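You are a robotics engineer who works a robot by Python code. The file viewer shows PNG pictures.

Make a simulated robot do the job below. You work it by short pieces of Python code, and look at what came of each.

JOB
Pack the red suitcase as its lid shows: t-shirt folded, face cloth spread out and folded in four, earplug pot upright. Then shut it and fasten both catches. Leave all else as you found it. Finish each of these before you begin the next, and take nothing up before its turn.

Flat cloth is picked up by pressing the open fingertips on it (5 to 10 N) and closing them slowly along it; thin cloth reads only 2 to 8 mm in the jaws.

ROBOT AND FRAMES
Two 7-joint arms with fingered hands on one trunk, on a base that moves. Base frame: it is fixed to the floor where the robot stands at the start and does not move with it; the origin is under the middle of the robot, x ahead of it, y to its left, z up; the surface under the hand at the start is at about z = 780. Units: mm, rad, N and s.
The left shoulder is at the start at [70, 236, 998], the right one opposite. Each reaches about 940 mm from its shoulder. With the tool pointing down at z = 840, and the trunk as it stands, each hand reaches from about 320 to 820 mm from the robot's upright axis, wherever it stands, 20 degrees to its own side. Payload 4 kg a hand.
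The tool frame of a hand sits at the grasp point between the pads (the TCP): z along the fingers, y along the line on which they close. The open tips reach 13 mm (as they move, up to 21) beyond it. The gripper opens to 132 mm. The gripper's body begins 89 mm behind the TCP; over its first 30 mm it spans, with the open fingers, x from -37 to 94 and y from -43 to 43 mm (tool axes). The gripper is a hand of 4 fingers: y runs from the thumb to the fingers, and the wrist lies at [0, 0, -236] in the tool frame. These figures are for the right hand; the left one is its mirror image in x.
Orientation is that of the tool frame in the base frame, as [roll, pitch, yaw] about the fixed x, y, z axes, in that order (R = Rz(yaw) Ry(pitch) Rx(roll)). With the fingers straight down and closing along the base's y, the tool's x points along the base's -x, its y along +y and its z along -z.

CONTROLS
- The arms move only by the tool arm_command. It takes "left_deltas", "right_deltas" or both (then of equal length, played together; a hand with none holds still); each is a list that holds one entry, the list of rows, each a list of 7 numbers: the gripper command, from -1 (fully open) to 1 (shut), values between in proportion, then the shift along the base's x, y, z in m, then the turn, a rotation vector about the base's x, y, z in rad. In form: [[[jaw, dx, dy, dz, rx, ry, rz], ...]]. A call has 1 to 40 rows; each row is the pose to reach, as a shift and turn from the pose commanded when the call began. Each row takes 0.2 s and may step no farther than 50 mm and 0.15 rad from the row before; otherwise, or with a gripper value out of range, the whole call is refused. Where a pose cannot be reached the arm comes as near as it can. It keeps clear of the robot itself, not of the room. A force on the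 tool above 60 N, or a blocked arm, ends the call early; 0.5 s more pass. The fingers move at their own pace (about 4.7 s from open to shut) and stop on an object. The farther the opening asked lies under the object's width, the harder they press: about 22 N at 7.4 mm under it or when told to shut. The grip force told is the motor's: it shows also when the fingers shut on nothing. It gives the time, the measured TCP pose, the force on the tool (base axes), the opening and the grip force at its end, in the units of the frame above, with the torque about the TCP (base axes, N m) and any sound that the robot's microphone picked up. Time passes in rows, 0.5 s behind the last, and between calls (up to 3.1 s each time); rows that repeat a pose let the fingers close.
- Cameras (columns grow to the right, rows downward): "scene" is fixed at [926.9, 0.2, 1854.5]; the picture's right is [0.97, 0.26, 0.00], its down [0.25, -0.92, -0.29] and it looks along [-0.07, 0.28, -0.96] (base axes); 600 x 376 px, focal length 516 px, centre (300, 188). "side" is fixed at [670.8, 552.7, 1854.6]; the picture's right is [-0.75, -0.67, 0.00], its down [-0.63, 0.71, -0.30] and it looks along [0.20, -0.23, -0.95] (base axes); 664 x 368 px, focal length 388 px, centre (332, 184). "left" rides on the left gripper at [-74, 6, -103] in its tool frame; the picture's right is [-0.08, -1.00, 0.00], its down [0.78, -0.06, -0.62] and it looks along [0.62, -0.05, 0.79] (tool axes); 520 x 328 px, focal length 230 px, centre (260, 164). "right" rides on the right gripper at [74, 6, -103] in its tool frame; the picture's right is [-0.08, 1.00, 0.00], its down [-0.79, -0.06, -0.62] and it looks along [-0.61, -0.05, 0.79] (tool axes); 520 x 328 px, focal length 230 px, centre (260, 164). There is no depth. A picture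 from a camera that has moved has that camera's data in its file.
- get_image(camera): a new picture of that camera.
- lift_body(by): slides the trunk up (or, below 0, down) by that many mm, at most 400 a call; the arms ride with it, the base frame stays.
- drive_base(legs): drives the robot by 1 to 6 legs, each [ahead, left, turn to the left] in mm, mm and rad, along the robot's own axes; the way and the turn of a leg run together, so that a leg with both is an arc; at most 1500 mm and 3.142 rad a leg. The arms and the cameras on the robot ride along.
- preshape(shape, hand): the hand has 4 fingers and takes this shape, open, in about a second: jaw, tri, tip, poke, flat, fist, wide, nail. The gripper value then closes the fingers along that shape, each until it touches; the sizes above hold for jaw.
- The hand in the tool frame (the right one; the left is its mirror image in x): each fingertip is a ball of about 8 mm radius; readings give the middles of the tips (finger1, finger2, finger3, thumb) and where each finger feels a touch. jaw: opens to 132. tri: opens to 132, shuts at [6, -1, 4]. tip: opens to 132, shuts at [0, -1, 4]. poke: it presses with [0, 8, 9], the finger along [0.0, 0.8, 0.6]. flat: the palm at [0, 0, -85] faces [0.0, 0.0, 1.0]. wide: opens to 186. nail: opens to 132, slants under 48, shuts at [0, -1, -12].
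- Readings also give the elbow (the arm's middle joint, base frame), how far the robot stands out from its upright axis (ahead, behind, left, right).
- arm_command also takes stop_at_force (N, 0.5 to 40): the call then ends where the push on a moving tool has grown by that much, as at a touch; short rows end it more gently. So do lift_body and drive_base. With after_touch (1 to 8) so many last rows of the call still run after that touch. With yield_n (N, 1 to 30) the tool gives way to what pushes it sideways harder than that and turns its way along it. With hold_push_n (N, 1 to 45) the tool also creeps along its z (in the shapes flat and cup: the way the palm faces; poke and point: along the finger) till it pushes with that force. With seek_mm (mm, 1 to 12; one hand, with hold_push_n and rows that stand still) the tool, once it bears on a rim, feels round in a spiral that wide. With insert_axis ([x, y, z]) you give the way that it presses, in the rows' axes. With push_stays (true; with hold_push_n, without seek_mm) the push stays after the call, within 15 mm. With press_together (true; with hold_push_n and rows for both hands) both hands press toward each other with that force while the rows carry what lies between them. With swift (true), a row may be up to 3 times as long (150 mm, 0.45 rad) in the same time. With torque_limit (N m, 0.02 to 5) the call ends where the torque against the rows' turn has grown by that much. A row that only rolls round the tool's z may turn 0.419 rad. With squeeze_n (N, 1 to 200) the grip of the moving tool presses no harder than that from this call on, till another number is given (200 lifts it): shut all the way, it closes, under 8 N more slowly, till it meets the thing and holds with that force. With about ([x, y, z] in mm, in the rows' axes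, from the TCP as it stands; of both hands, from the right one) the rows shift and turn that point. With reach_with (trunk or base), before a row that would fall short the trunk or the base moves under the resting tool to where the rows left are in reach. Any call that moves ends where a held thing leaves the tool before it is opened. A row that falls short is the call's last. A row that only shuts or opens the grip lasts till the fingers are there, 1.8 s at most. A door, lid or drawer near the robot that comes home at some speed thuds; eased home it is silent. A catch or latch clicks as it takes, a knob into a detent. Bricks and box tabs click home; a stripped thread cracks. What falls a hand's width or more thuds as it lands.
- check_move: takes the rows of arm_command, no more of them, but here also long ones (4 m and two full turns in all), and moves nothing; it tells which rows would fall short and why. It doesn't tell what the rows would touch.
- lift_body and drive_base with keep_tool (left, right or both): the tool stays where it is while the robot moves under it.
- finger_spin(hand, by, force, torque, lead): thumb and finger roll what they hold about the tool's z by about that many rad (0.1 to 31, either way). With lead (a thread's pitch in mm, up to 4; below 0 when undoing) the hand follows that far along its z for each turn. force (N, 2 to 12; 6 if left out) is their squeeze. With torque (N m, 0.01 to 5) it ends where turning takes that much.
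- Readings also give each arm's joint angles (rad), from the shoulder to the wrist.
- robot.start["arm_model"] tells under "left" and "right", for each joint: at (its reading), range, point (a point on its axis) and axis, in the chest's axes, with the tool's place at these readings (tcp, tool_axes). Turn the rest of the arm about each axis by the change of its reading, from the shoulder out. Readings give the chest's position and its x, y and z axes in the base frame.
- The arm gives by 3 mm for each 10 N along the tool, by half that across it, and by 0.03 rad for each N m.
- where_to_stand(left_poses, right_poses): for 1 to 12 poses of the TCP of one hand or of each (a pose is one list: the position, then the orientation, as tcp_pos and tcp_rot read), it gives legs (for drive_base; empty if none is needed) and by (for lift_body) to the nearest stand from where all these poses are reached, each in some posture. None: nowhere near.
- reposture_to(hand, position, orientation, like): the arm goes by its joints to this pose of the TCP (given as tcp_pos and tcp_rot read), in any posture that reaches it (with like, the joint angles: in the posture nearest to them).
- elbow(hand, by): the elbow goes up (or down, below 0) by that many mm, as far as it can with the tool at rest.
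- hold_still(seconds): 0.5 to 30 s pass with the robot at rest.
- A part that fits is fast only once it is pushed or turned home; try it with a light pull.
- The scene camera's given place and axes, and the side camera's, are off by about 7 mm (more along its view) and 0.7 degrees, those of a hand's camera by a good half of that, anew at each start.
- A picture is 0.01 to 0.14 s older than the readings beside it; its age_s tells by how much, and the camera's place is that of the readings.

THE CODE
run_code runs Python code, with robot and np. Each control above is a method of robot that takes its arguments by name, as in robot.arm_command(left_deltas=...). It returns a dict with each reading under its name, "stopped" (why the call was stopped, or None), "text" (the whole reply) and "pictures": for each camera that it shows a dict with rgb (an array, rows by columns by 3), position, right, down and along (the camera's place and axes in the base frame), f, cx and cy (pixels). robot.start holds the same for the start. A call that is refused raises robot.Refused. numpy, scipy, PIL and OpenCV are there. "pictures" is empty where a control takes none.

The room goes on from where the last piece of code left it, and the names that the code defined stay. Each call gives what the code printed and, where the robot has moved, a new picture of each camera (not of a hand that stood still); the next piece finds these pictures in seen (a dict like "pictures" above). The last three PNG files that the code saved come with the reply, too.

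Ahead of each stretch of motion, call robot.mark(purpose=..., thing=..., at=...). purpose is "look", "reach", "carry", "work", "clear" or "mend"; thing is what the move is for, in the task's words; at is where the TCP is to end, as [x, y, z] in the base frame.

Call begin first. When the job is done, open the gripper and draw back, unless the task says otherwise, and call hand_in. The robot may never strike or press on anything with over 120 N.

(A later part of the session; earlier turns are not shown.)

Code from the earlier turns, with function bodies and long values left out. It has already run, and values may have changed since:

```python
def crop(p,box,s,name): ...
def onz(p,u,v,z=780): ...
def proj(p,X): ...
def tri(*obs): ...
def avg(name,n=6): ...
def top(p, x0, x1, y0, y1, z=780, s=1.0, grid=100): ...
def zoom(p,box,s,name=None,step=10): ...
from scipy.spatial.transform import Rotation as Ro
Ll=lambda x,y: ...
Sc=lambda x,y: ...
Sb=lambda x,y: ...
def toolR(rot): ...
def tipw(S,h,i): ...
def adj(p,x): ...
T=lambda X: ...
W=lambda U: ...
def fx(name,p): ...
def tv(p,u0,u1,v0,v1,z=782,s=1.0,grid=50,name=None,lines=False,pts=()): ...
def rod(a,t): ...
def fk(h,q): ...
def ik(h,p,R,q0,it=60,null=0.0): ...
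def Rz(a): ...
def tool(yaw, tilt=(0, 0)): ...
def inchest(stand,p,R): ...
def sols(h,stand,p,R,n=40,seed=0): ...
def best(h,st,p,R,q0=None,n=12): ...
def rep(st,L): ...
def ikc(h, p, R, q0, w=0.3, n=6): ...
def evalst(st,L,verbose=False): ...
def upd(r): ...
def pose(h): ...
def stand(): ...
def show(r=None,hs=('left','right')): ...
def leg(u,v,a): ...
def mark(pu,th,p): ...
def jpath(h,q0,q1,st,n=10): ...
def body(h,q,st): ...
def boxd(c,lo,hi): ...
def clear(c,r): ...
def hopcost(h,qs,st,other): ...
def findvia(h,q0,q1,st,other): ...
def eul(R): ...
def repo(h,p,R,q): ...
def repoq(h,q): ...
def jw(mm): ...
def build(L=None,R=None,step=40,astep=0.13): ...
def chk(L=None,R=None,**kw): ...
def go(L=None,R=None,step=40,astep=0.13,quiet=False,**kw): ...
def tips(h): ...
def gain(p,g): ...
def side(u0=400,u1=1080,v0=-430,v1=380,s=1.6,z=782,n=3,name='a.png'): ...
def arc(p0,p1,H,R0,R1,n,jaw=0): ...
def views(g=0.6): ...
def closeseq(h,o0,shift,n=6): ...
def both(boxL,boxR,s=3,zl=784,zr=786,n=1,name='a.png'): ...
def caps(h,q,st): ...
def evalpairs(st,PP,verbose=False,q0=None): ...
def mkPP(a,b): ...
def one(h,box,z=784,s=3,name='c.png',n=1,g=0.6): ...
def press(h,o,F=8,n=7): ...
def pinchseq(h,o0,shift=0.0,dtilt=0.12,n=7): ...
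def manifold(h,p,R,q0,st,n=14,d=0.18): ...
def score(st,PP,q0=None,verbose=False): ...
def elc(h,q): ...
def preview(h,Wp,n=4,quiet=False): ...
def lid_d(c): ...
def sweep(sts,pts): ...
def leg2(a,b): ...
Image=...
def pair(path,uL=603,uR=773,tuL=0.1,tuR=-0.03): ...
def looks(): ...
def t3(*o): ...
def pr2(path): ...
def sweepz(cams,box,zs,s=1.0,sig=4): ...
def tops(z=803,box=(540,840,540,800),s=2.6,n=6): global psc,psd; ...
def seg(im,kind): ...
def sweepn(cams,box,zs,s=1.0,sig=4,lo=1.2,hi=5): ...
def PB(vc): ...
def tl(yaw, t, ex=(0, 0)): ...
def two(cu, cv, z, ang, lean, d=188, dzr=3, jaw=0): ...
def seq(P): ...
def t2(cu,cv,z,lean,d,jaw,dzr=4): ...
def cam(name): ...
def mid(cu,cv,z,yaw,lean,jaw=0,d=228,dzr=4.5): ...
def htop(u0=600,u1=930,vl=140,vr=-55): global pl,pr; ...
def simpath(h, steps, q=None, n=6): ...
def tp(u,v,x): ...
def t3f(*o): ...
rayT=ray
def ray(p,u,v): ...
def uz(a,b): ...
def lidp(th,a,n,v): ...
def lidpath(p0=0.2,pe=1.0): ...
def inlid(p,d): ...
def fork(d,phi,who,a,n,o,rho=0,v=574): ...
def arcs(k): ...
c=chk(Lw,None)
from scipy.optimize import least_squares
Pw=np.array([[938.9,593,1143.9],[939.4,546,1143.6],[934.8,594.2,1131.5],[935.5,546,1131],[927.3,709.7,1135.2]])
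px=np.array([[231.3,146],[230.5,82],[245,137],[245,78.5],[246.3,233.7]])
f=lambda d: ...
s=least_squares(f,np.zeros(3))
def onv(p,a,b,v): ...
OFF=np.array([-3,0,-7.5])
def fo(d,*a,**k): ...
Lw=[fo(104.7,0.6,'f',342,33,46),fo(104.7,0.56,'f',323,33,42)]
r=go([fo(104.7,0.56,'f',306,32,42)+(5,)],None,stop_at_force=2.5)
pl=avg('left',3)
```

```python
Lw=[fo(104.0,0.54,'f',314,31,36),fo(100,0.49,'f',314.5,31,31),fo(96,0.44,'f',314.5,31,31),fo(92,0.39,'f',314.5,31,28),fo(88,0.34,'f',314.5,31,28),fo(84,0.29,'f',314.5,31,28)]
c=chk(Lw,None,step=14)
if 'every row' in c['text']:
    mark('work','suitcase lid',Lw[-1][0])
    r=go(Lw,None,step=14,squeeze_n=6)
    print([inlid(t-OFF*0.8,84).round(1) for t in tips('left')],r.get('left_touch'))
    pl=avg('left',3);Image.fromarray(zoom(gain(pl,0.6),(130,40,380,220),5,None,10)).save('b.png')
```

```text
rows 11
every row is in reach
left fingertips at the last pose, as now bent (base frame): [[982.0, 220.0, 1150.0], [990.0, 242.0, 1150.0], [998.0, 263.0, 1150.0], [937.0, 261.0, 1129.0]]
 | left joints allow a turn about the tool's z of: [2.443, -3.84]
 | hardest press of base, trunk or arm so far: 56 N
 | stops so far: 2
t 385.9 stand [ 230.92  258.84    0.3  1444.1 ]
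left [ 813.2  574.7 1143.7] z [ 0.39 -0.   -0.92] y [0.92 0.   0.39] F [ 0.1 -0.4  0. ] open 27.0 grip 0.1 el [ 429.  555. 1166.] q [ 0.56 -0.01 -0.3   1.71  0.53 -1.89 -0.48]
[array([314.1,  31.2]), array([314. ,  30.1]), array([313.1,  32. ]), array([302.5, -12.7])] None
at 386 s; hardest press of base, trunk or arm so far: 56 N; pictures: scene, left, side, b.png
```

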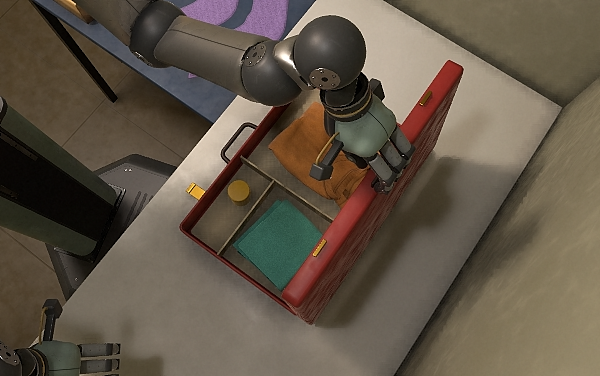

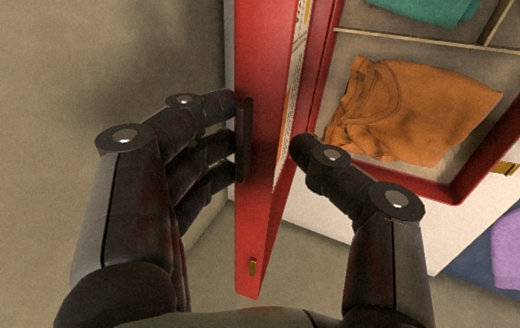

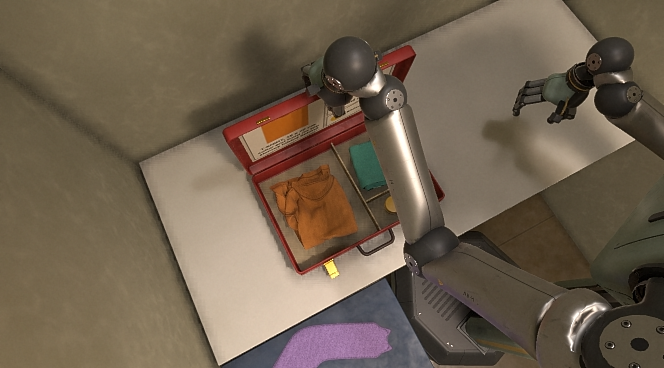

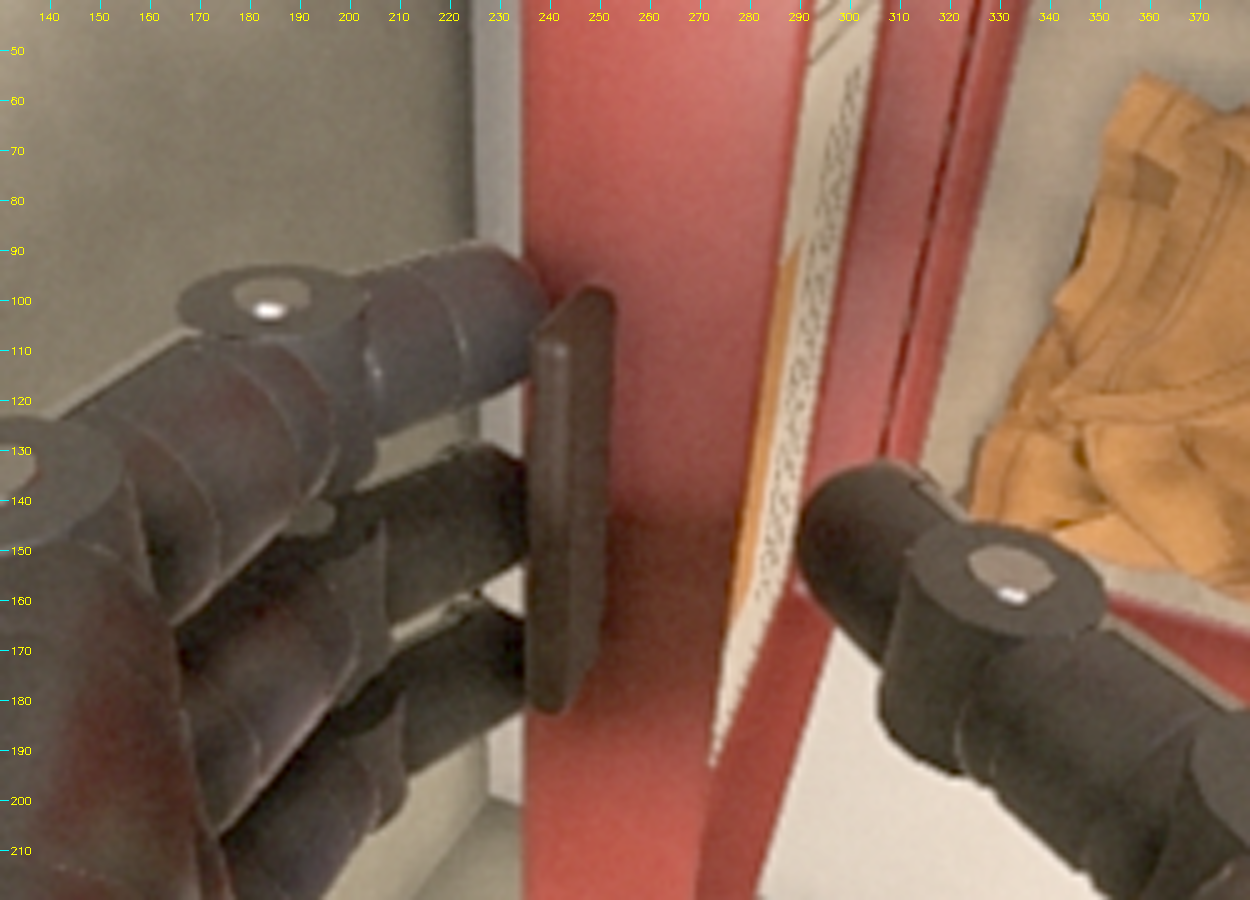

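```python
mark('work','suitcase lid',pose('left')[0])
r=upd(robot.drive_base(legs=[leg(100,260,0.2)],keep_tool='left'));show(r)
print([inlid(t-OFF*0.8,84).round(1) for t in tips('left')],r.get('left_touch'))
pl=avg('left',3);Image.fromarray(zoom(gain(pl,0.6),(130,40,380,220),5,None,10)).save('b.png')
k=0.23
Arc=[fo(79,0.22,'f',314.5,31,26,0.1*k),fo(74,0.16,'t',307,-8,24,0.2*k),fo(70,0.12,'t',314,0,22,0.3*k),fo(66,0.08,'t',314.5,10,18,0.42*k),fo(60,0.04,'t',314.5,10,18,0.55*k),fo(55,0,'t',314.5,10,18,0.68*k),fo(50,-0.05,'t',314.5,10,18,0.8*k),fo(40,-0.17,'t',314.5,10,18,k),fo(30,-0.28,'t',314.5,10,18,k),fo(20,-0.4,'t',314.5,10,20,k),fo(10,-0.52,'t',314.5,10,22,k),fo(0,-0.62,'t',314.5,10,24,k)]
print(preview('left',Arc));c=chk(Arc,None,step=30)
```

```text
| hardest press of base, trunk or arm so far: 56 N
 | stops so far: 2
t 389.0 stand [  97.74  258.4     0.2  1443.9 ]
left [ 813.3  572.4 1143.9] z [ 0.38  0.   -0.92] y [0.92 0.   0.38] F [ 0.  -1.3 -0.1] open 26.7 grip 0.2 el [ 396.  522. 1233.] q [ 0.83 -0.09 -0.12  1.21  0.47 -1.66 -0.51]
right [460.4  41.5 978.8] z [ 0.08  0.05 -1.  ] y [0.84 0.53 0.1 ] F [ 0.   0.5 -0.3] open 69.4 grip 0.0 el [ 115.  -56. 1123.] q [-0.43  0.23 -0.07  2.37  0.69 -1.87 -0.84]
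[array([314.1,  31.4]), array([314.1,  30.2]), array([313.3,  32.1]), array([302.8, -12.6])] None
left [ 787.  574. 1143.] True [ 0.74 -0.06 -0.16  1.35  0.5  -1.69 -0.5 ] el [ 375.  528. 1211.] chest [ 325.  210. -233.]
left [ 764.  574. 1138.] True [ 0.66 -0.02 -0.21  1.48  0.52 -1.71 -0.49] el [ 352.  536. 1189.] chest [ 304.  222. -254.]
left [ 748.  574. 1140.] True [ 0.6   0.02 -0.25  1.58  0.54 -1.72 -0.46] el [ 336.  545. 1177.] chest [ 290.  234. -267.]
left [ 734.  574. 1136.] True [ 0.55  0.06 -0.3   1.66  0.56 -1.71 -0.43] el [ 319.  554. 1165.] chest [ 275.  246. -279.]
left [ 704.  573. 1124.] True [ 0.43  0.12 -0.34  1.81  0.59 -1.65 -0.4 ] el [ 279.  566. 1143.] chest [ 238.  266. -301.]
left [ 680.  573. 1111.] True [ 0.33  0.18 -0.39  1.91  0.62 -1.59 -0.36] el [ 246.  579. 1130.] chest [ 208.  285. -314.]
left [ 657.  573. 1095.] True [ 0.25  0.25 -0.45  1.98  0.66 -1.53 -0.31] el [ 214.  594. 1123.] chest [ 180.  306. -321.]
left [ 616.  573. 1059.] True [ 0.12  0.37 -0.56  2.07  0.74 -1.38 -0.21] el [ 160.  623. 1121.] chest [ 133.  345. -323.]
left [ 583.  573. 1016.] True [-0.11  0.32 -0.46  2.09  0.63 -1.13 -0.19] el [  91.  592. 1109.] chest [  59.  329. -335.]
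left [558. 573. 969.] True [-0.26  0.31 -0.41  2.04  0.51 -0.9  -0.08] el [  43.  582. 1114.] chest [  10.  328. -330.]
left [542. 573. 919.] True [-0.33  0.31 -0.41  1.92  0.45 -0.68  0.02] el [  21.  580. 1119.] chest [ -12.  330. -325.]
left [535. 573. 866.] True [-0.34  0.3  -0.43  1.73  0.44 -0.42  0.11] el [  18.  573. 1118.] chest [ -16.  324. -326.]
299
rows 18
every row is in reach
left fingertips at the last pose, as now bent (base frame): [[715.0, 320.0, 878.0], [718.0, 343.0, 882.0], [723.0, 365.0, 884.0], [693.0, 352.0, 846.0]]
at 389 s; hardest press of base, trunk or arm so far: 56 N; pictures: scene, right, side, b.png
```

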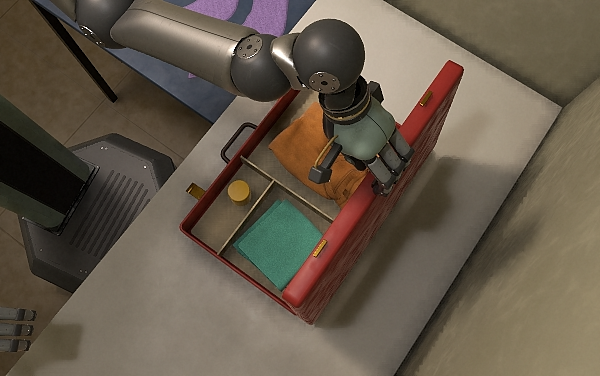

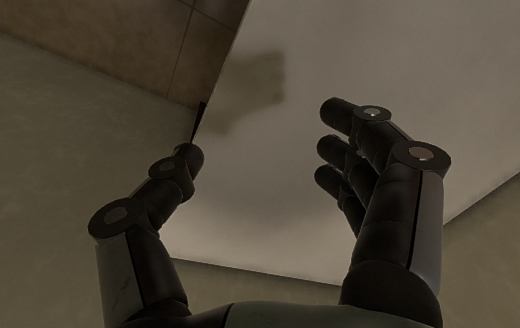

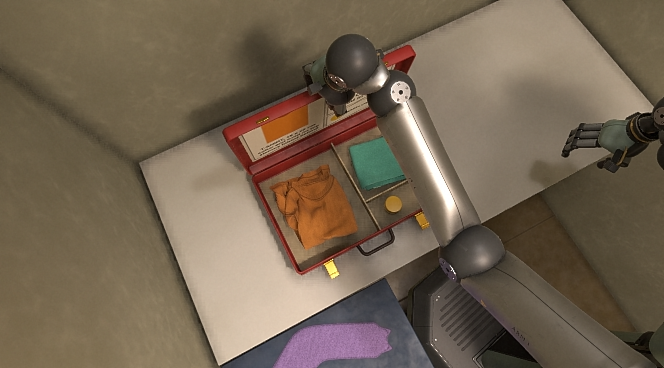

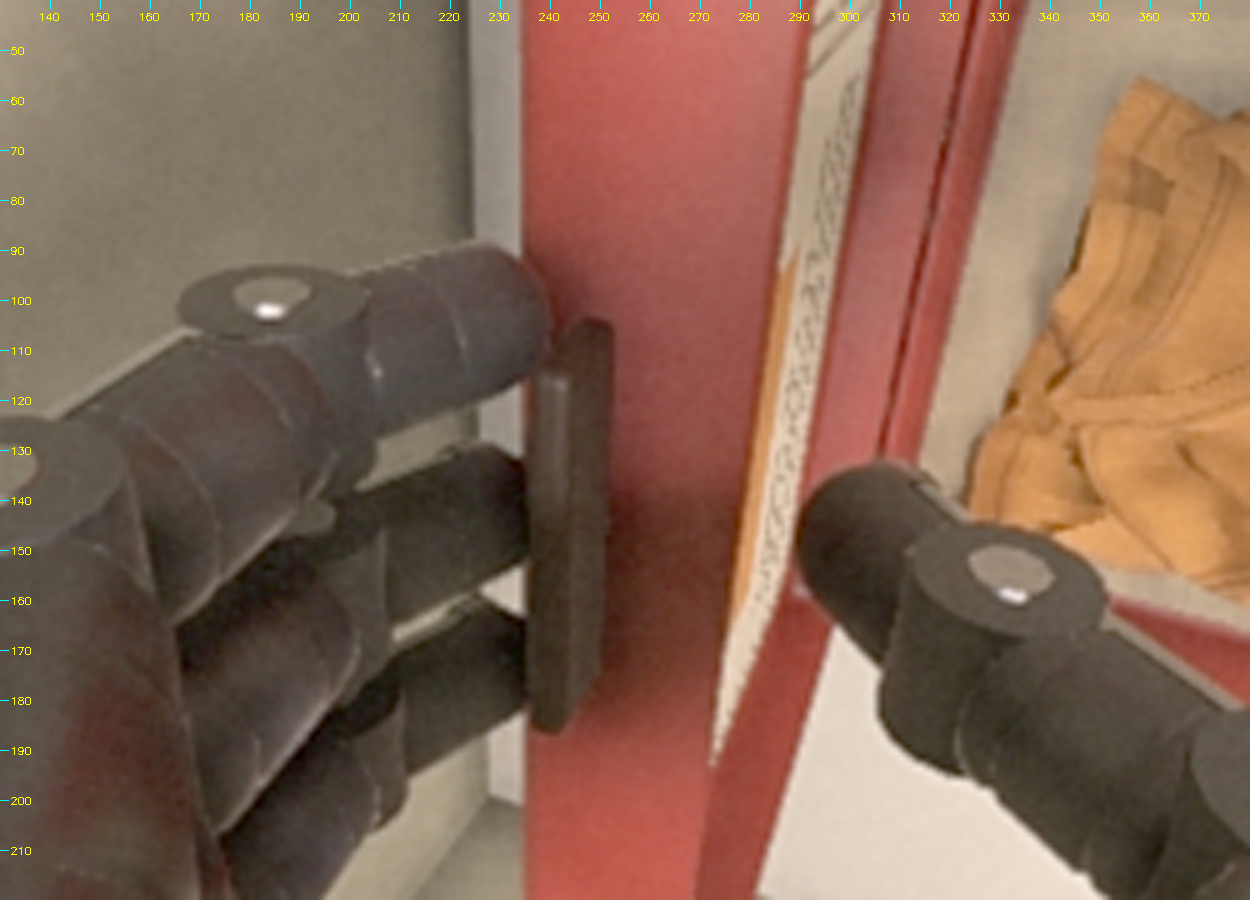

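```python
Lw=[fo(82,0.17,'f',316,31,26,0.05*k),fo(79,0.08,'f',316,31,20,0.1*k),fo(75,0.05,'t',314.5,3,14,0.2*k),fo(70,0.04,'t',314.5,10,14,0.3*k),fo(65,0.03,'t',314.5,10,14,0.42*k),fo(60,0.02,'t',314.5,10,14,0.55*k)]
print(preview('left',Lw));c=chk(Lw,None,step=15)
if 'every row' in c['text']:
    mark('work','suitcase lid',Arc[-1][0])
    r=go(Lw,None,step=15)
    print([inlid(t-OFF*0.573+[0,0,0.85],60).round(1) for t in tips('left')],r.get('left_touch'))
    pl=avg('left',3);Image.fromarray(zoom(gain(pl,0.6),(130,40,380,220),5,None,10)).save('b.png')
```

```text
left [ 803.  574. 1147.] True [ 0.87 -0.07 -0.15  1.14  0.47 -1.72 -0.49] el [ 403.  529. 1247.] chest [ 353.  205. -197.]
left [ 789.  574. 1148.] True [ 0.86 -0.05 -0.19  1.18  0.48 -1.79 -0.47] el [ 400.  535. 1243.] chest [ 351.  212. -201.]
left [ 774.  574. 1146.] True [ 0.79 -0.02 -0.23  1.31  0.5  -1.8  -0.46] el [ 383.  541. 1222.] chest [ 335.  221. -222.]
left [ 754.  574. 1141.] True [ 0.68  0.02 -0.27  1.48  0.53 -1.78 -0.45] el [ 355.  548. 1194.] chest [ 309.  234. -250.]
left [ 728.  574. 1133.] True [ 0.56  0.07 -0.31  1.66  0.56 -1.74 -0.43] el [ 319.  558. 1166.] chest [ 276.  250. -278.]
left [ 702.  573. 1122.] True [ 0.44  0.13 -0.35  1.8   0.6  -1.68 -0.4 ] el [ 282.  568. 1145.] chest [ 241.  268. -299.]
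303
rows 10
every row is in reach
left fingertips at the last pose, as now bent (base frame): [[873.0, 260.0, 1127.0], [879.0, 282.0, 1130.0], [886.0, 304.0, 1132.0], [842.0, 296.0, 1108.0]]
 | left joints allow a turn about the tool's z of: [3.84, -3.84]
 | hardest press of base, trunk or arm so far: 56 N
 | stops so far: 2
t 391.5 stand [  97.83  258.43    0.2  1443.9 ]
left [ 701.4  573.8 1121.9] z [ 0.51  0.13 -0.85] y [ 0.86 -0.    0.52] F [-0.2 -0.5 -0.5] open 14.6 grip 0.1 el [ 280.  573. 1143.] q [ 0.43  0.14 -0.36  1.82  0.57 -1.68 -0.37]
[array([311.4,  40.8]), array([314.3,  41.7]), array([317.2,  41. ]), array([315.8,   8.3])] None
at 391 s; hardest press of base, trunk or arm so far: 56 N; pictures: scene, left, side, b.png
```

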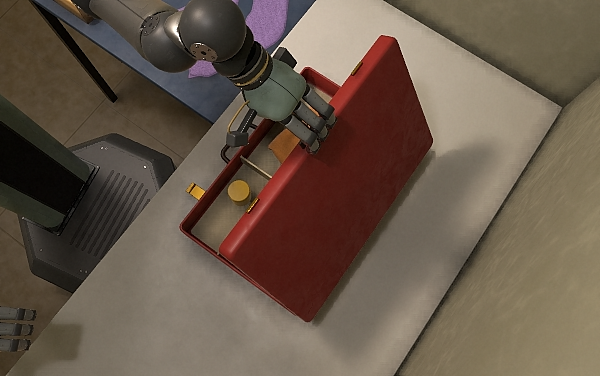

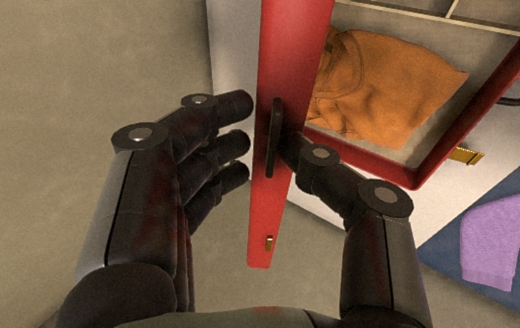

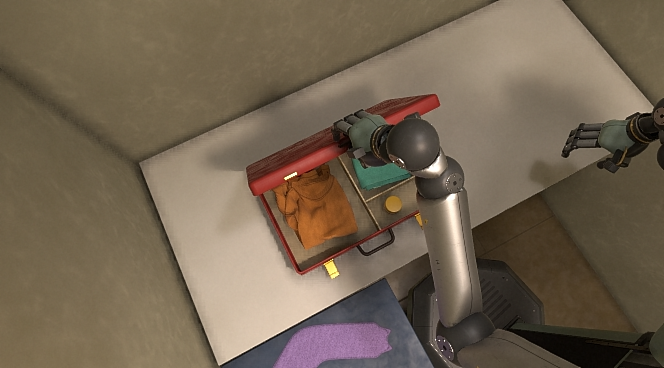

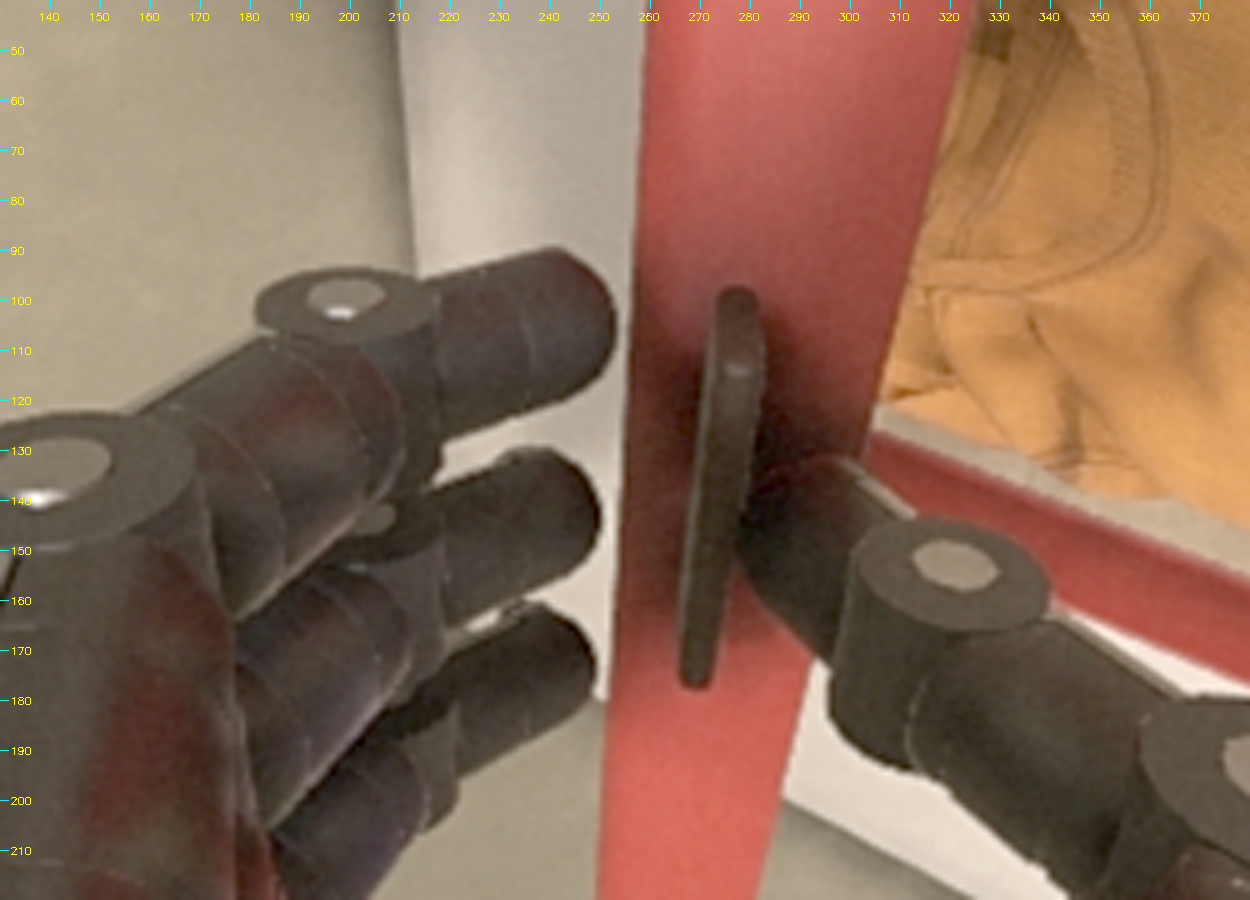

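```python
print([inlid(q,104.7).round(1) for q in Pw])
def lidfit(pl,d,px,mp):
    th=np.radians(d)
    f=lambda x:(proj(pl,W(np.array([lidp(th,a+x[0],n+x[1],v+x[2]) for a,n,v in mp])))-np.array(px)).ravel()
    s=least_squares(f,np.zeros(3));print('da,dn,dv',s.x.round(1),s.fun.round(1),'thumb',(inlid(tips('left')[3],d)-s.x[:2]).round(1));return s.x
MP=[(321,20.5,546),(321,20.5,593),(309.5,9.3,709.7)]
lidfit(pl,60,[(278,112),(269,176),(269.5,243)],MP)
Image.fromarray(zoom(gain(pl,0.6),(230,80,330,280),6,None,10)).save('b.png')
```

```text
[array([321.,  18.]), array([320.8,  18.6]), array([307.9,  17.2]), array([307.6,  18. ]), array([309.6,   9. ])]
da,dn,dv [-5.7 -3.1  2.1] [ 0.1 -0.1 -0.1  0.3 -0.1 -0.3] thumb [317.9   7.3]
at 391 s; hardest press of base, trunk or arm so far: 56 N; pictures: b.png
```

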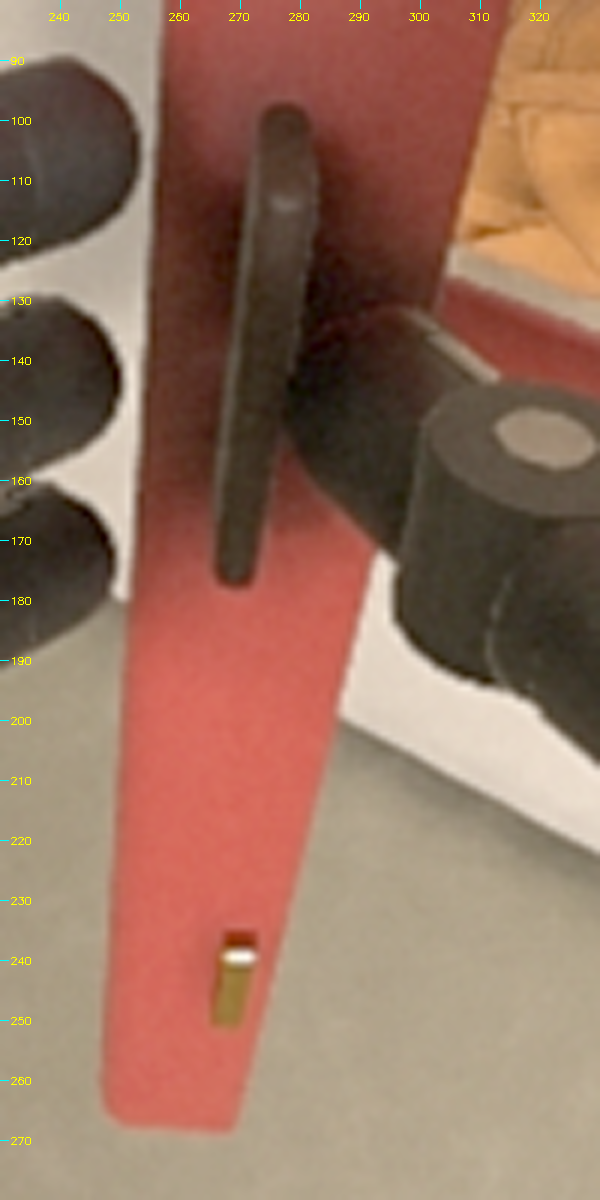

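```python
def fo2(d,phi,a=313.3,n=10,o=14,rho=0.23,ex=0):
    return fork(d,phi,'t',a+np.interp(d,[0,60],[-3.5,-5.7])+ex,n,o,rho,v=572)
Lw=[fo2(d,np.interp(d,[0,10,20,30,40,50,60],[-0.62,-0.52,-0.4,-0.28,-0.17,-0.05,0.02]),o=(14 if d>35 else 18),rho=np.interp(d,[40,60],[k,0.55*k])) for d in (57,53,48.5,44,39.5,35,30.5,26,22)]
print(preview('left',Lw,quiet=True));c=chk(Lw,None,step=30)
if 'every row' in c['text']:
    r=go(Lw,None,step=30)
    print(r.get('left_touch'))
    pl=avg('left',3);Image.fromarray(zoom(gain(pl,0.6),(180,70,400,300),5,None,10)).save('b.png')
    print(proj(pl,W(np.array([lidp(np.radians(22),a-4.3,n,v+2) for a,n,v in MP]))).round(1))
```

```text
300
rows 9
every row is in reach
left fingertips at the last pose, as now bent (base frame): [[741.0, 308.0, 984.0], [746.0, 330.0, 989.0], [750.0, 353.0, 992.0], [723.0, 338.0, 966.0]]
 | left_touch: [-, -, -, [-3.4, -21.1, 10.9]]
 | left joints allow a turn about the tool's z of: [5.585, -1.222]
 | hardest press of base, trunk or arm so far: 56 N
 | stops so far: 2
t 393.7 stand [  97.83  258.43    0.2  1443.7 ]
left [565.4 570.8 980.1] z [ 0.7   0.22 -0.67] y [0.69 0.01 0.72] F [-4.2 -1.3  0.2] open 17.4 grip 0.1 el [  55.  586. 1111.] q [-0.22  0.31 -0.43  2.06  0.54 -0.96 -0.1 ]
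[None, None, None, [-3.4, -21.1, 10.9]]
[[291.9 128.3]
 [278.4 183.7]
 [269.2 232.3]]
at 394 s; hardest press of base, trunk or arm so far: 56 N; pictures: scene, left, side, b.png
```

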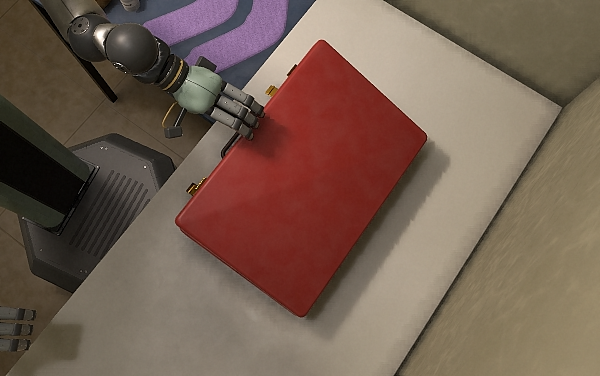

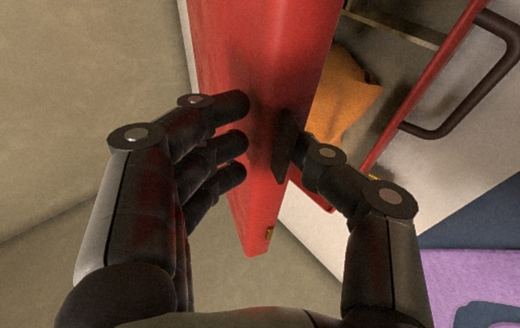

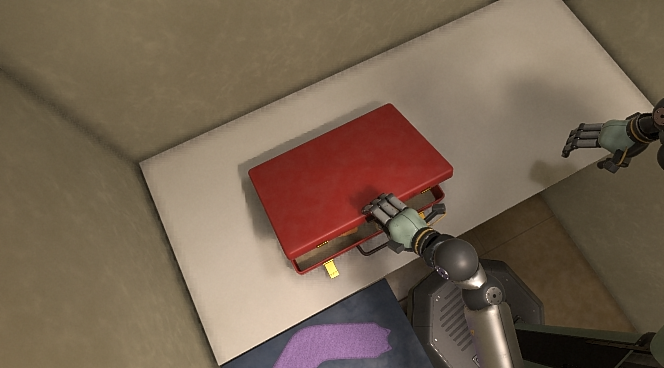

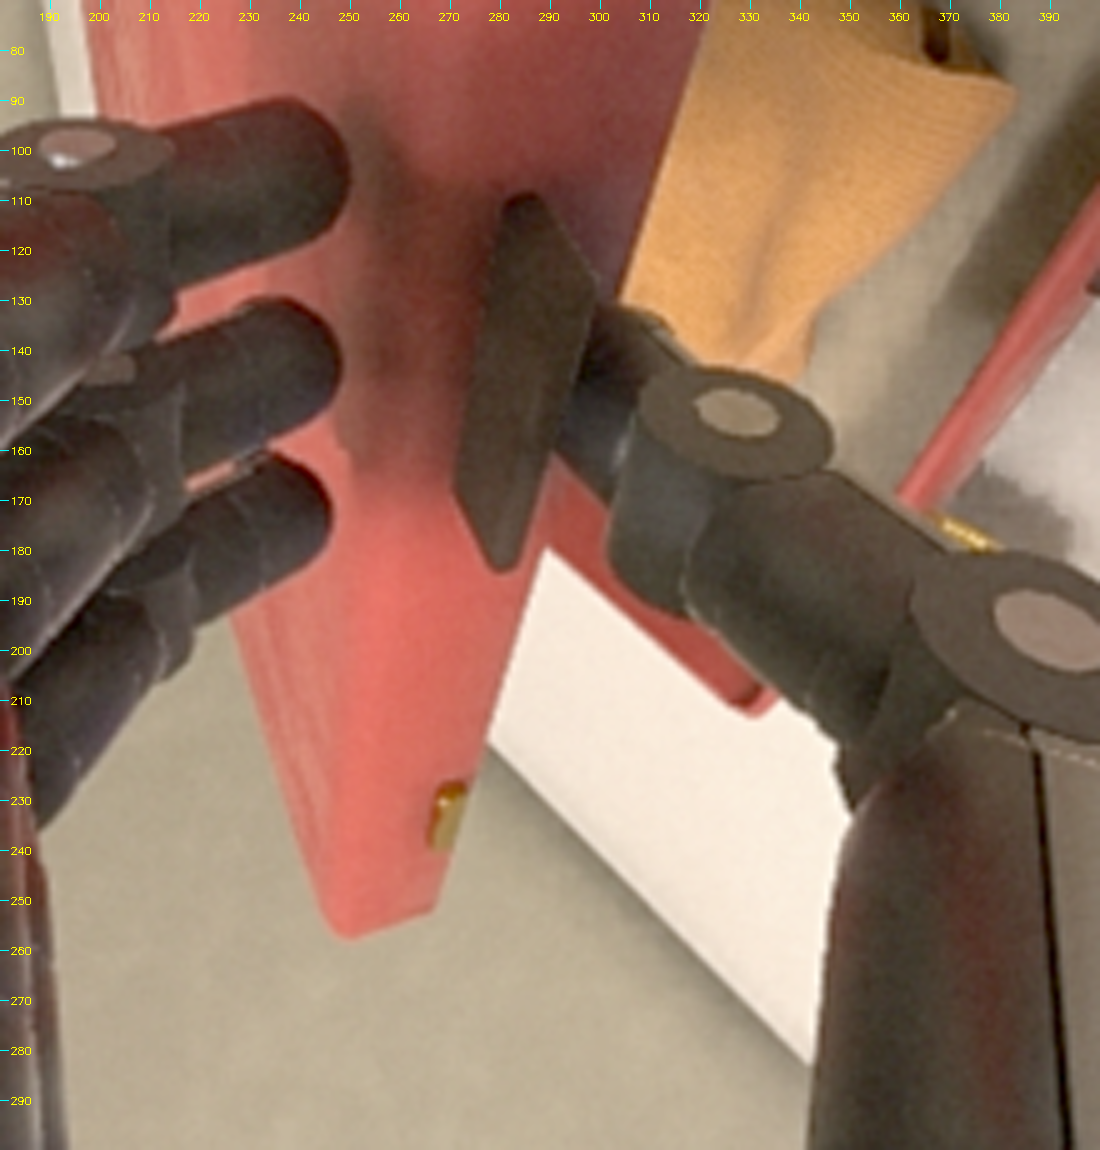

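```python
ph=lambda d:np.interp(d,[0,10,20,30],[-0.62,-0.52,-0.4,-0.28])
Lw=[fo2(d,ph(d),o=22,ex=2.6) for d in (19.5,15.5,11.5,8,5,3,1.7,0.7,-0.2,-1.0,-1.8)]
print(preview('left',Lw,quiet=True));c=chk(Lw,None,step=30)
if 'every row' in c['text']:
    r=go(Lw,None,step=30)
    print(r.get('left_touch'),tips('left').round(1));print(r['text'][:600])
    pl=avg('left',3);Image.fromarray(zoom(gain(pl,0.7),(0,0,520,328),3,None,20)).save('b.png')
```

```text
324
rows 11
every row is in reach
left fingertips at the last pose, as now bent (base frame): [[715.0, 318.0, 866.0], [718.0, 341.0, 870.0], [721.0, 364.0, 873.0], [698.0, 349.0, 838.0]]
 | left_touch: [[-24.7, 16.2, 9.3], [-0.6, 12.8, 9.5], -, [-4.6, -20.3, 11.4]]
 | left joints allow a turn about the tool's z of: [4.363, -1.92]
 | hardest press of base, trunk or arm so far: 56 N
 | stops so far: 2
t 396.4 stand [  97.74  258.4     0.2  1443.7 ]
left [536.6 571.7 860.1] z [ 0.81  0.23 -0.54] y [0.55 0.   0.83] F [-4.6 -0.9  3.5] open 21.1 grip 0.0 el [  20.  574. 1117.] q [-0.33  0.3  -0.45  1.7   0.46 -0.36  0.13]
[[-24.7, 16.2, 9.3], [-0.6, 12.8, 9.5], None, [-4.6, -20.3, 11.4]] [[556.5 550.4 872.8]
 [550.9 572.2 873.5]
 [548.1 595.2 875.9]
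 [530.3 572.5 842. ]]
t: 396.4
left_tcp_pos: [703.6, 346.0, 860.1]
left_tcp_rot: [2.143, -0.127, 1.405]
left_wrist_force: [-4.6, 0.8, 3.5]
left_wrist_torque: [0.18, -0.08, 0.3]
left_opening: 21.1
left_grip_force: 0.0
left_shape: jaw
left_fingertips: [[-22.9, 21.6, 4.4], [-0.5, 19.1, 4.5], [22.7, 19.5, 6.2], [-0.3, -18.6, 4.8]]
left_touch: [[-24.7, 16.2, 9.3], [-0.6, 12.8, 9.5], -, [-4.6, -20.3, 11.4]]
left_joint angles: [-0.332, 0.3, -0.447, 1.698, 0.457, -0.361, 0.126]
left_elbow: [221.1, 530.1, 1116.9]
right_tcp_pos: [444.8, -122.6, 979.0]
right_tcp_rot: [3.04, 0.002, 1.768]
right_wrist_force: [-0.2, 0.7, 0.1]
ri
at 396 s; hardest press of base, trunk or arm so far: 56 N; pictures: scene, left, side, b.png
```

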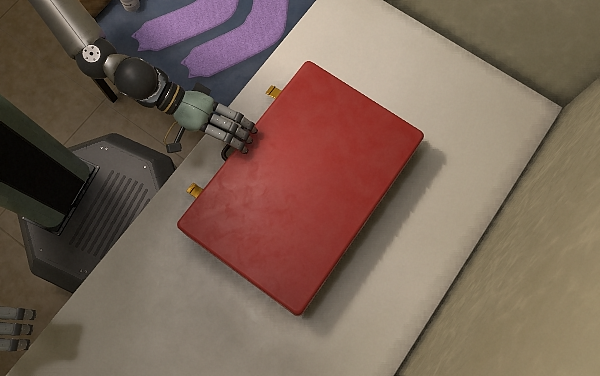

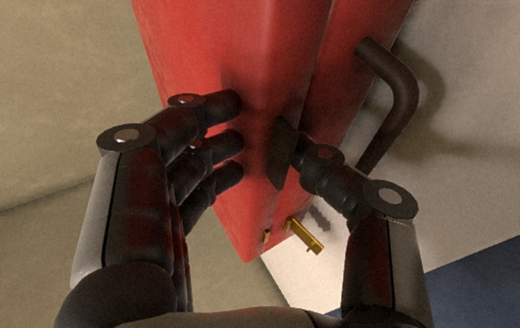

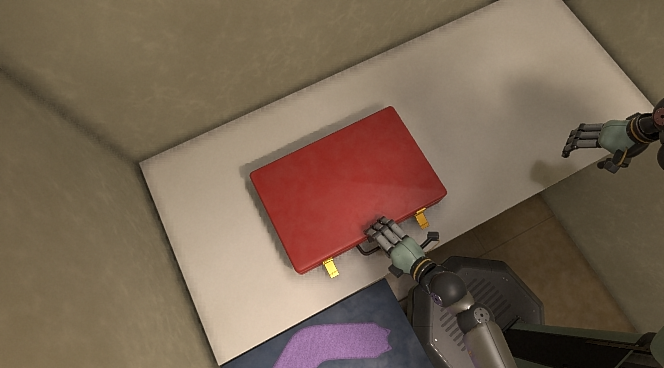

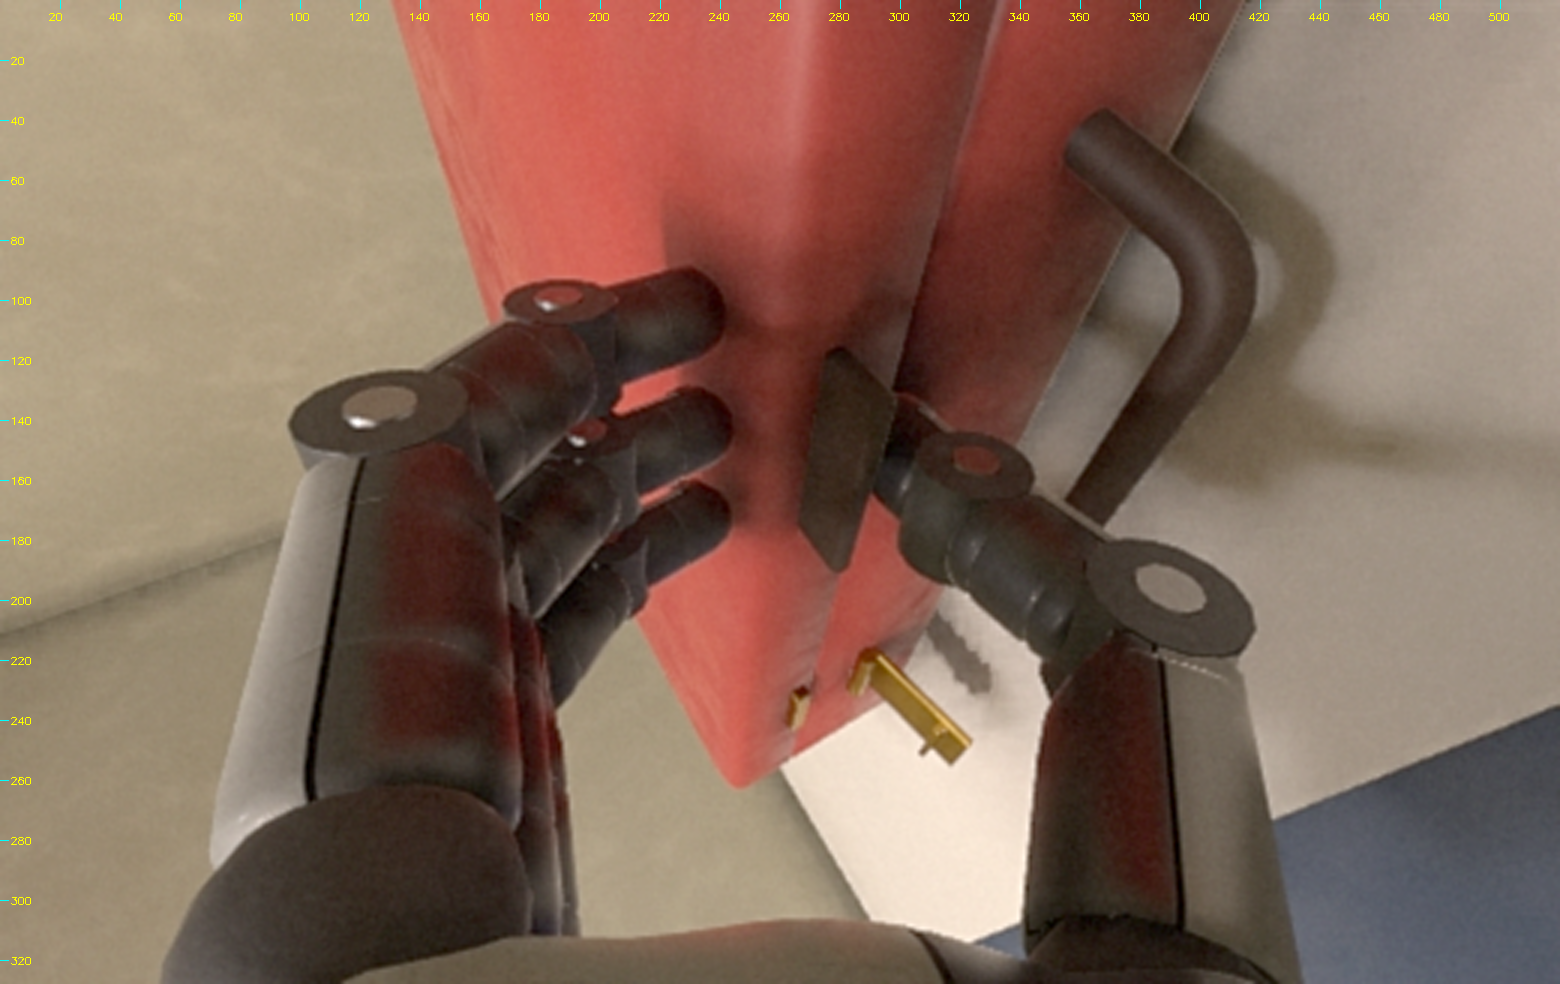

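```python
print([l for l in r['text'].split('\n') if 'sound' in l.lower() or 'heard' in l.lower() or 'mic' in l.lower()])
pl=avg('left',8);psc=fx('scene',avg('scene',12));psd=fx('side',avg('side',12))
Image.fromarray(zoom(gain(pl,0.8),(255,205,335,265),14,None,5)).save('b.png')
a=zoom(gain(psc,0.8),(255,75,295,110),14,None,5);b=zoom(gain(psc,0.8),(178,172,218,207),14,None,5)
c=zoom(gain(psd,0.9),(312,250,352,285),14,None,5);d=zoom(gain(psd,0.9),(402,200,442,235),14,None,5)
Image.fromarray(np.vstack([np.hstack([a,b]),np.hstack([c,d])])).save('a.png')
```

```text
[]
at 396 s; hardest press of base, trunk or arm so far: 56 N; pictures: b.png, a.png
```

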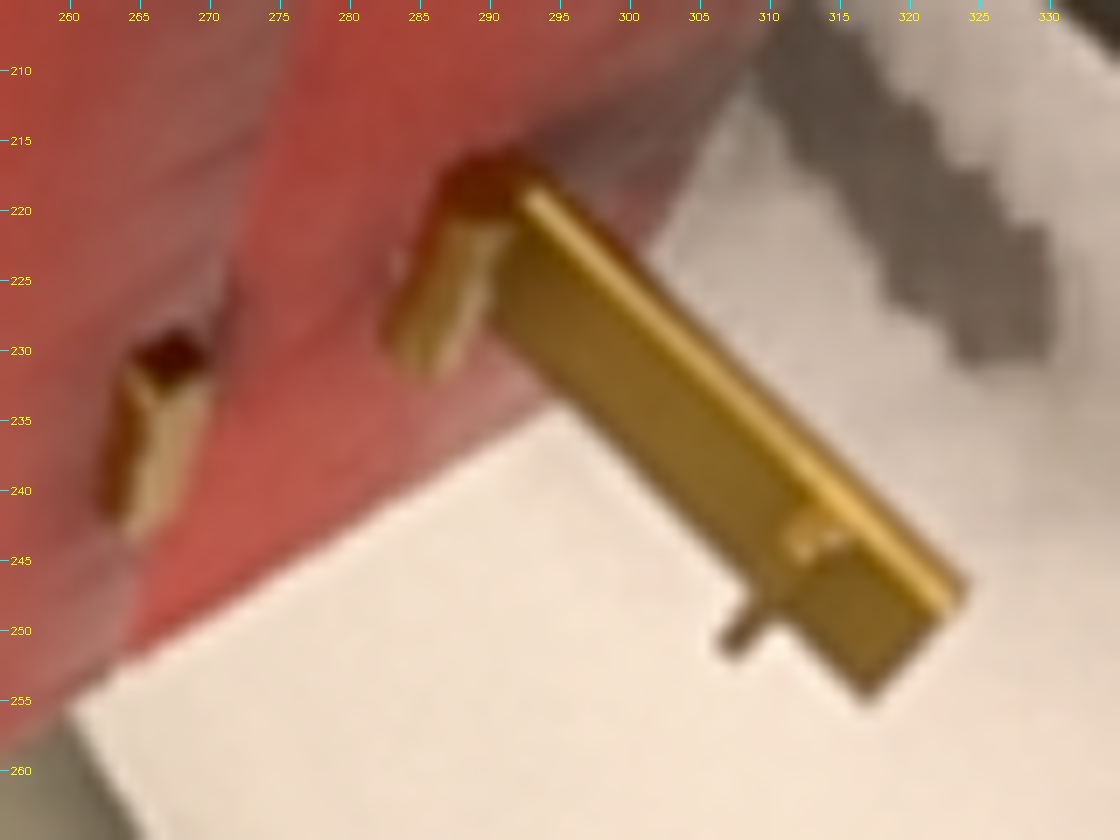

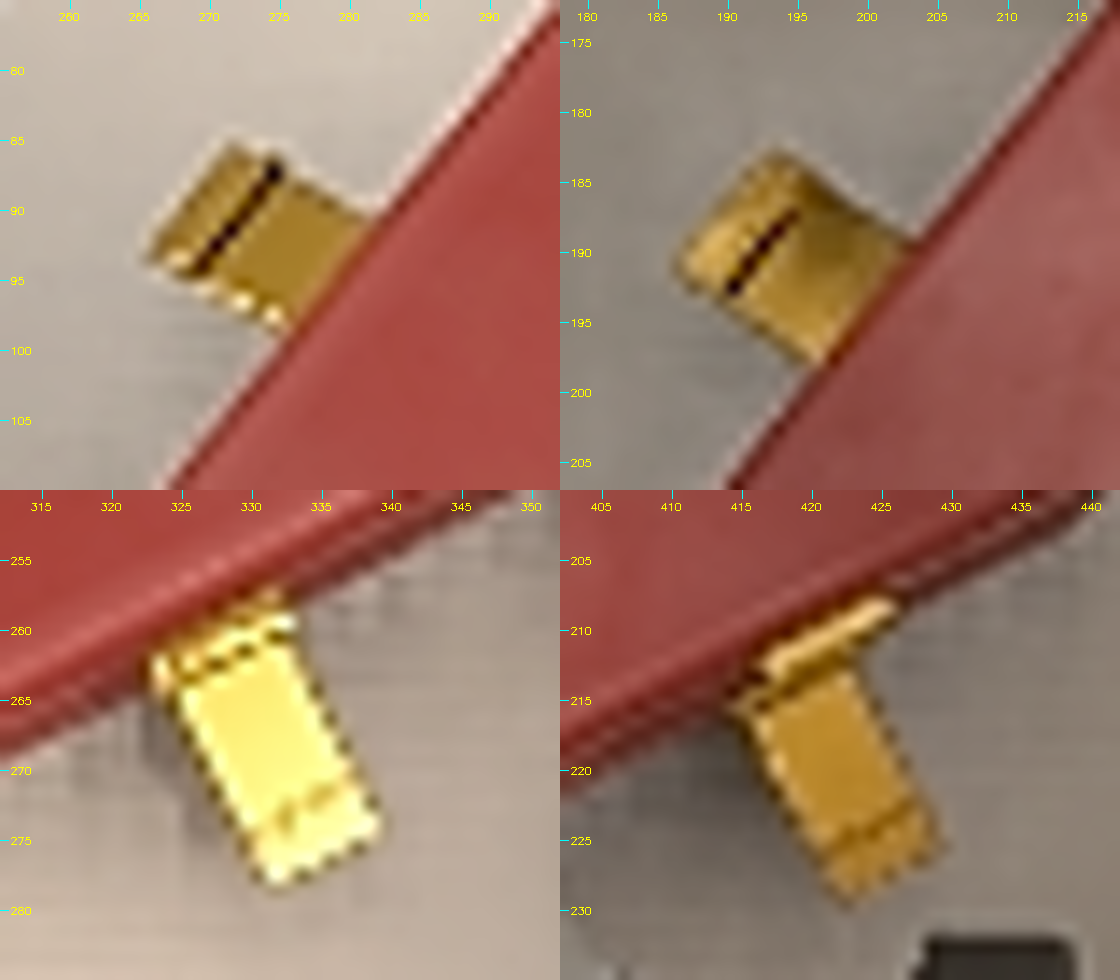

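```python
print('L tip',t3f((psc,265.3,93.5),(psd,339.3,274)),t3f((psc,272,85.3),(psd,331.5,278.5)))
print('R tip',t3f((psc,186,191.3),(psd,429.7,225.5)),t3f((psc,193.7,182.7),(psd,422.7,229.8)))
for dv in (0,3):
    print(dv,'hinge',onv(pl,289.5,218.3,697+dv),'tip near',onv(pl,323.5,248,699+dv),'tip far',onv(pl,317,255,723+dv),'ridge top',onv(pl,307,251.5,721+dv),'keeper',onv(pl,267,230.5,697+dv),'keeper front',onv(pl,267,233,697+dv))
Image.fromarray(zoom(gain(pl,0.8),(330,20,440,200),5,None,10)).save('b.png')
print('handle',onv(pl,364,46,521),onv(pl,407,95,521))
```

```text
L tip (array([498.2, 697.5, 808.9]), [0.4, 0.4]) (array([498.1, 721.7, 809.6]), [0.3, 0.3])
R tip (array([497.7, 418.3, 810.5]), [0.4, 0.4]) (array([497.4, 441.9, 808.6]), [0.9, 0.9])
0 hinge [532.3 697.  819.7] tip near [491.3 699.  808.5] tip far [491.6 723.  808.4] ridge top [499.7 721.  816. ] keeper [533.5 697.  846.8] keeper front [531.3 697.  848.2]
3 hinge [533.1 700.  818.5] tip near [491.5 702.  807.1] tip far [491.8 726.  807.1] ridge top [500.  724.  814.8] keeper [534.3 700.  845.9] keeper front [532.2 700.  847.3]
handle [532.2 521.  814.5] [499.4 521.  828.8]
at 396 s; hardest press of base, trunk or arm so far: 56 N; pictures: b.png
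```

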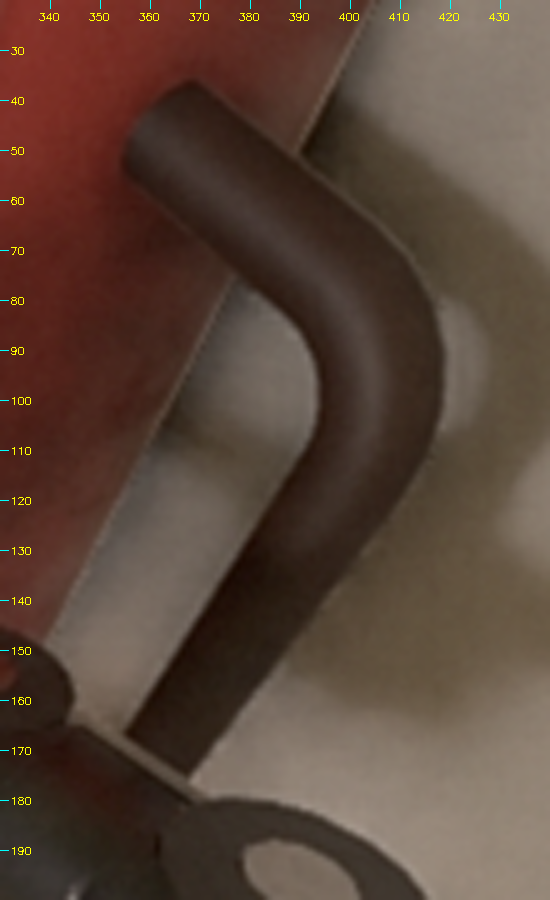

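```python
def thp(p,pitch=0.85,rho=0.3,o=100,oo=None):
    Q=tl(0,pitch)@Ro.from_rotvec([0,rho,0]).as_matrix();return (np.array(p,float)-Q@np.array([0,-10-o/2,4]),Q,o if oo is None else oo)
Lw=[thp([522,573,845],0.95,0.23,32,50)+(2,),thp([495,600,852],0.92,0.26,58,100)+(3,),thp([476,670,835],0.88,0.3,85,100)+(4,),thp([472,711,806])+(3,),thp([476,712,797])+(1,)]
print(preview('left',Lw));c=chk(Lw,None,step=30)
if 'every row' in c['text']:
    mark('reach','left catch',Lw[-1][0])
    r=go(Lw,None,step=30)
    print(r.get('left_touch'),tips('left').round(1))
    pl=avg('left',3);Image.fromarray(zoom(gain(pl,0.8),(0,0,520,328),3,None,20)).save('b.png')
```

```text
left [534. 572. 868.] True [-0.34  0.31 -0.44  1.74  0.45 -0.43  0.11] el [  18.  577. 1119.] chest [ -16.  328. -325.]
left [516. 599. 885.] True [-0.39  0.36 -0.4   1.84  0.45 -0.51  0.11] el [   0.  592. 1129.] chest [ -30.  346. -315.]
left [507. 669. 878.] True [-0.4   0.46 -0.29  1.81  0.34 -0.53  0.23] el [  -2.  625. 1142.] chest [ -26.  380. -302.]
left [509. 710. 854.] True [-0.35  0.5  -0.24  1.69  0.23 -0.49  0.32] el [  10.  642. 1145.] chest [ -11.  394. -299.]
left [513. 711. 845.] True [-0.33  0.49 -0.25  1.65  0.23 -0.47  0.32] el [  16.  640. 1141.] chest [  -5.  390. -303.]
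325
rows 13
every row is in reach
left fingertips at the last pose, as now bent (base frame): [[745.0, 456.0, 851.0], [747.0, 479.0, 854.0], [751.0, 501.0, 858.0], [723.0, 488.0, 826.0]]
 | left joints allow a turn about the tool's z of: [4.538, -2.443]
 | hardest press of base, trunk or arm so far: 56 N
 | stops so far: 2
t 400.1 stand [  97.83  258.43    0.2  1444.1 ]
left [514.4 710.  842.4] z [ 0.72  0.3  -0.63] y [ 0.66 -0.    0.75] F [ 0.3 -1.3 -0.7] open 98.3 grip 0.1 el [  18.  640. 1141.] q [-0.33  0.49 -0.26  1.65  0.24 -0.47  0.31]
None [[562.5 689.7 877.4]
 [556.3 711.3 882.9]
 [551.5 733.  886.4]
 [477.6 712.4 795.7]]
at 400 s; hardest press of base, trunk or arm so far: 56 N; pictures: scene, left, side, b.png
```

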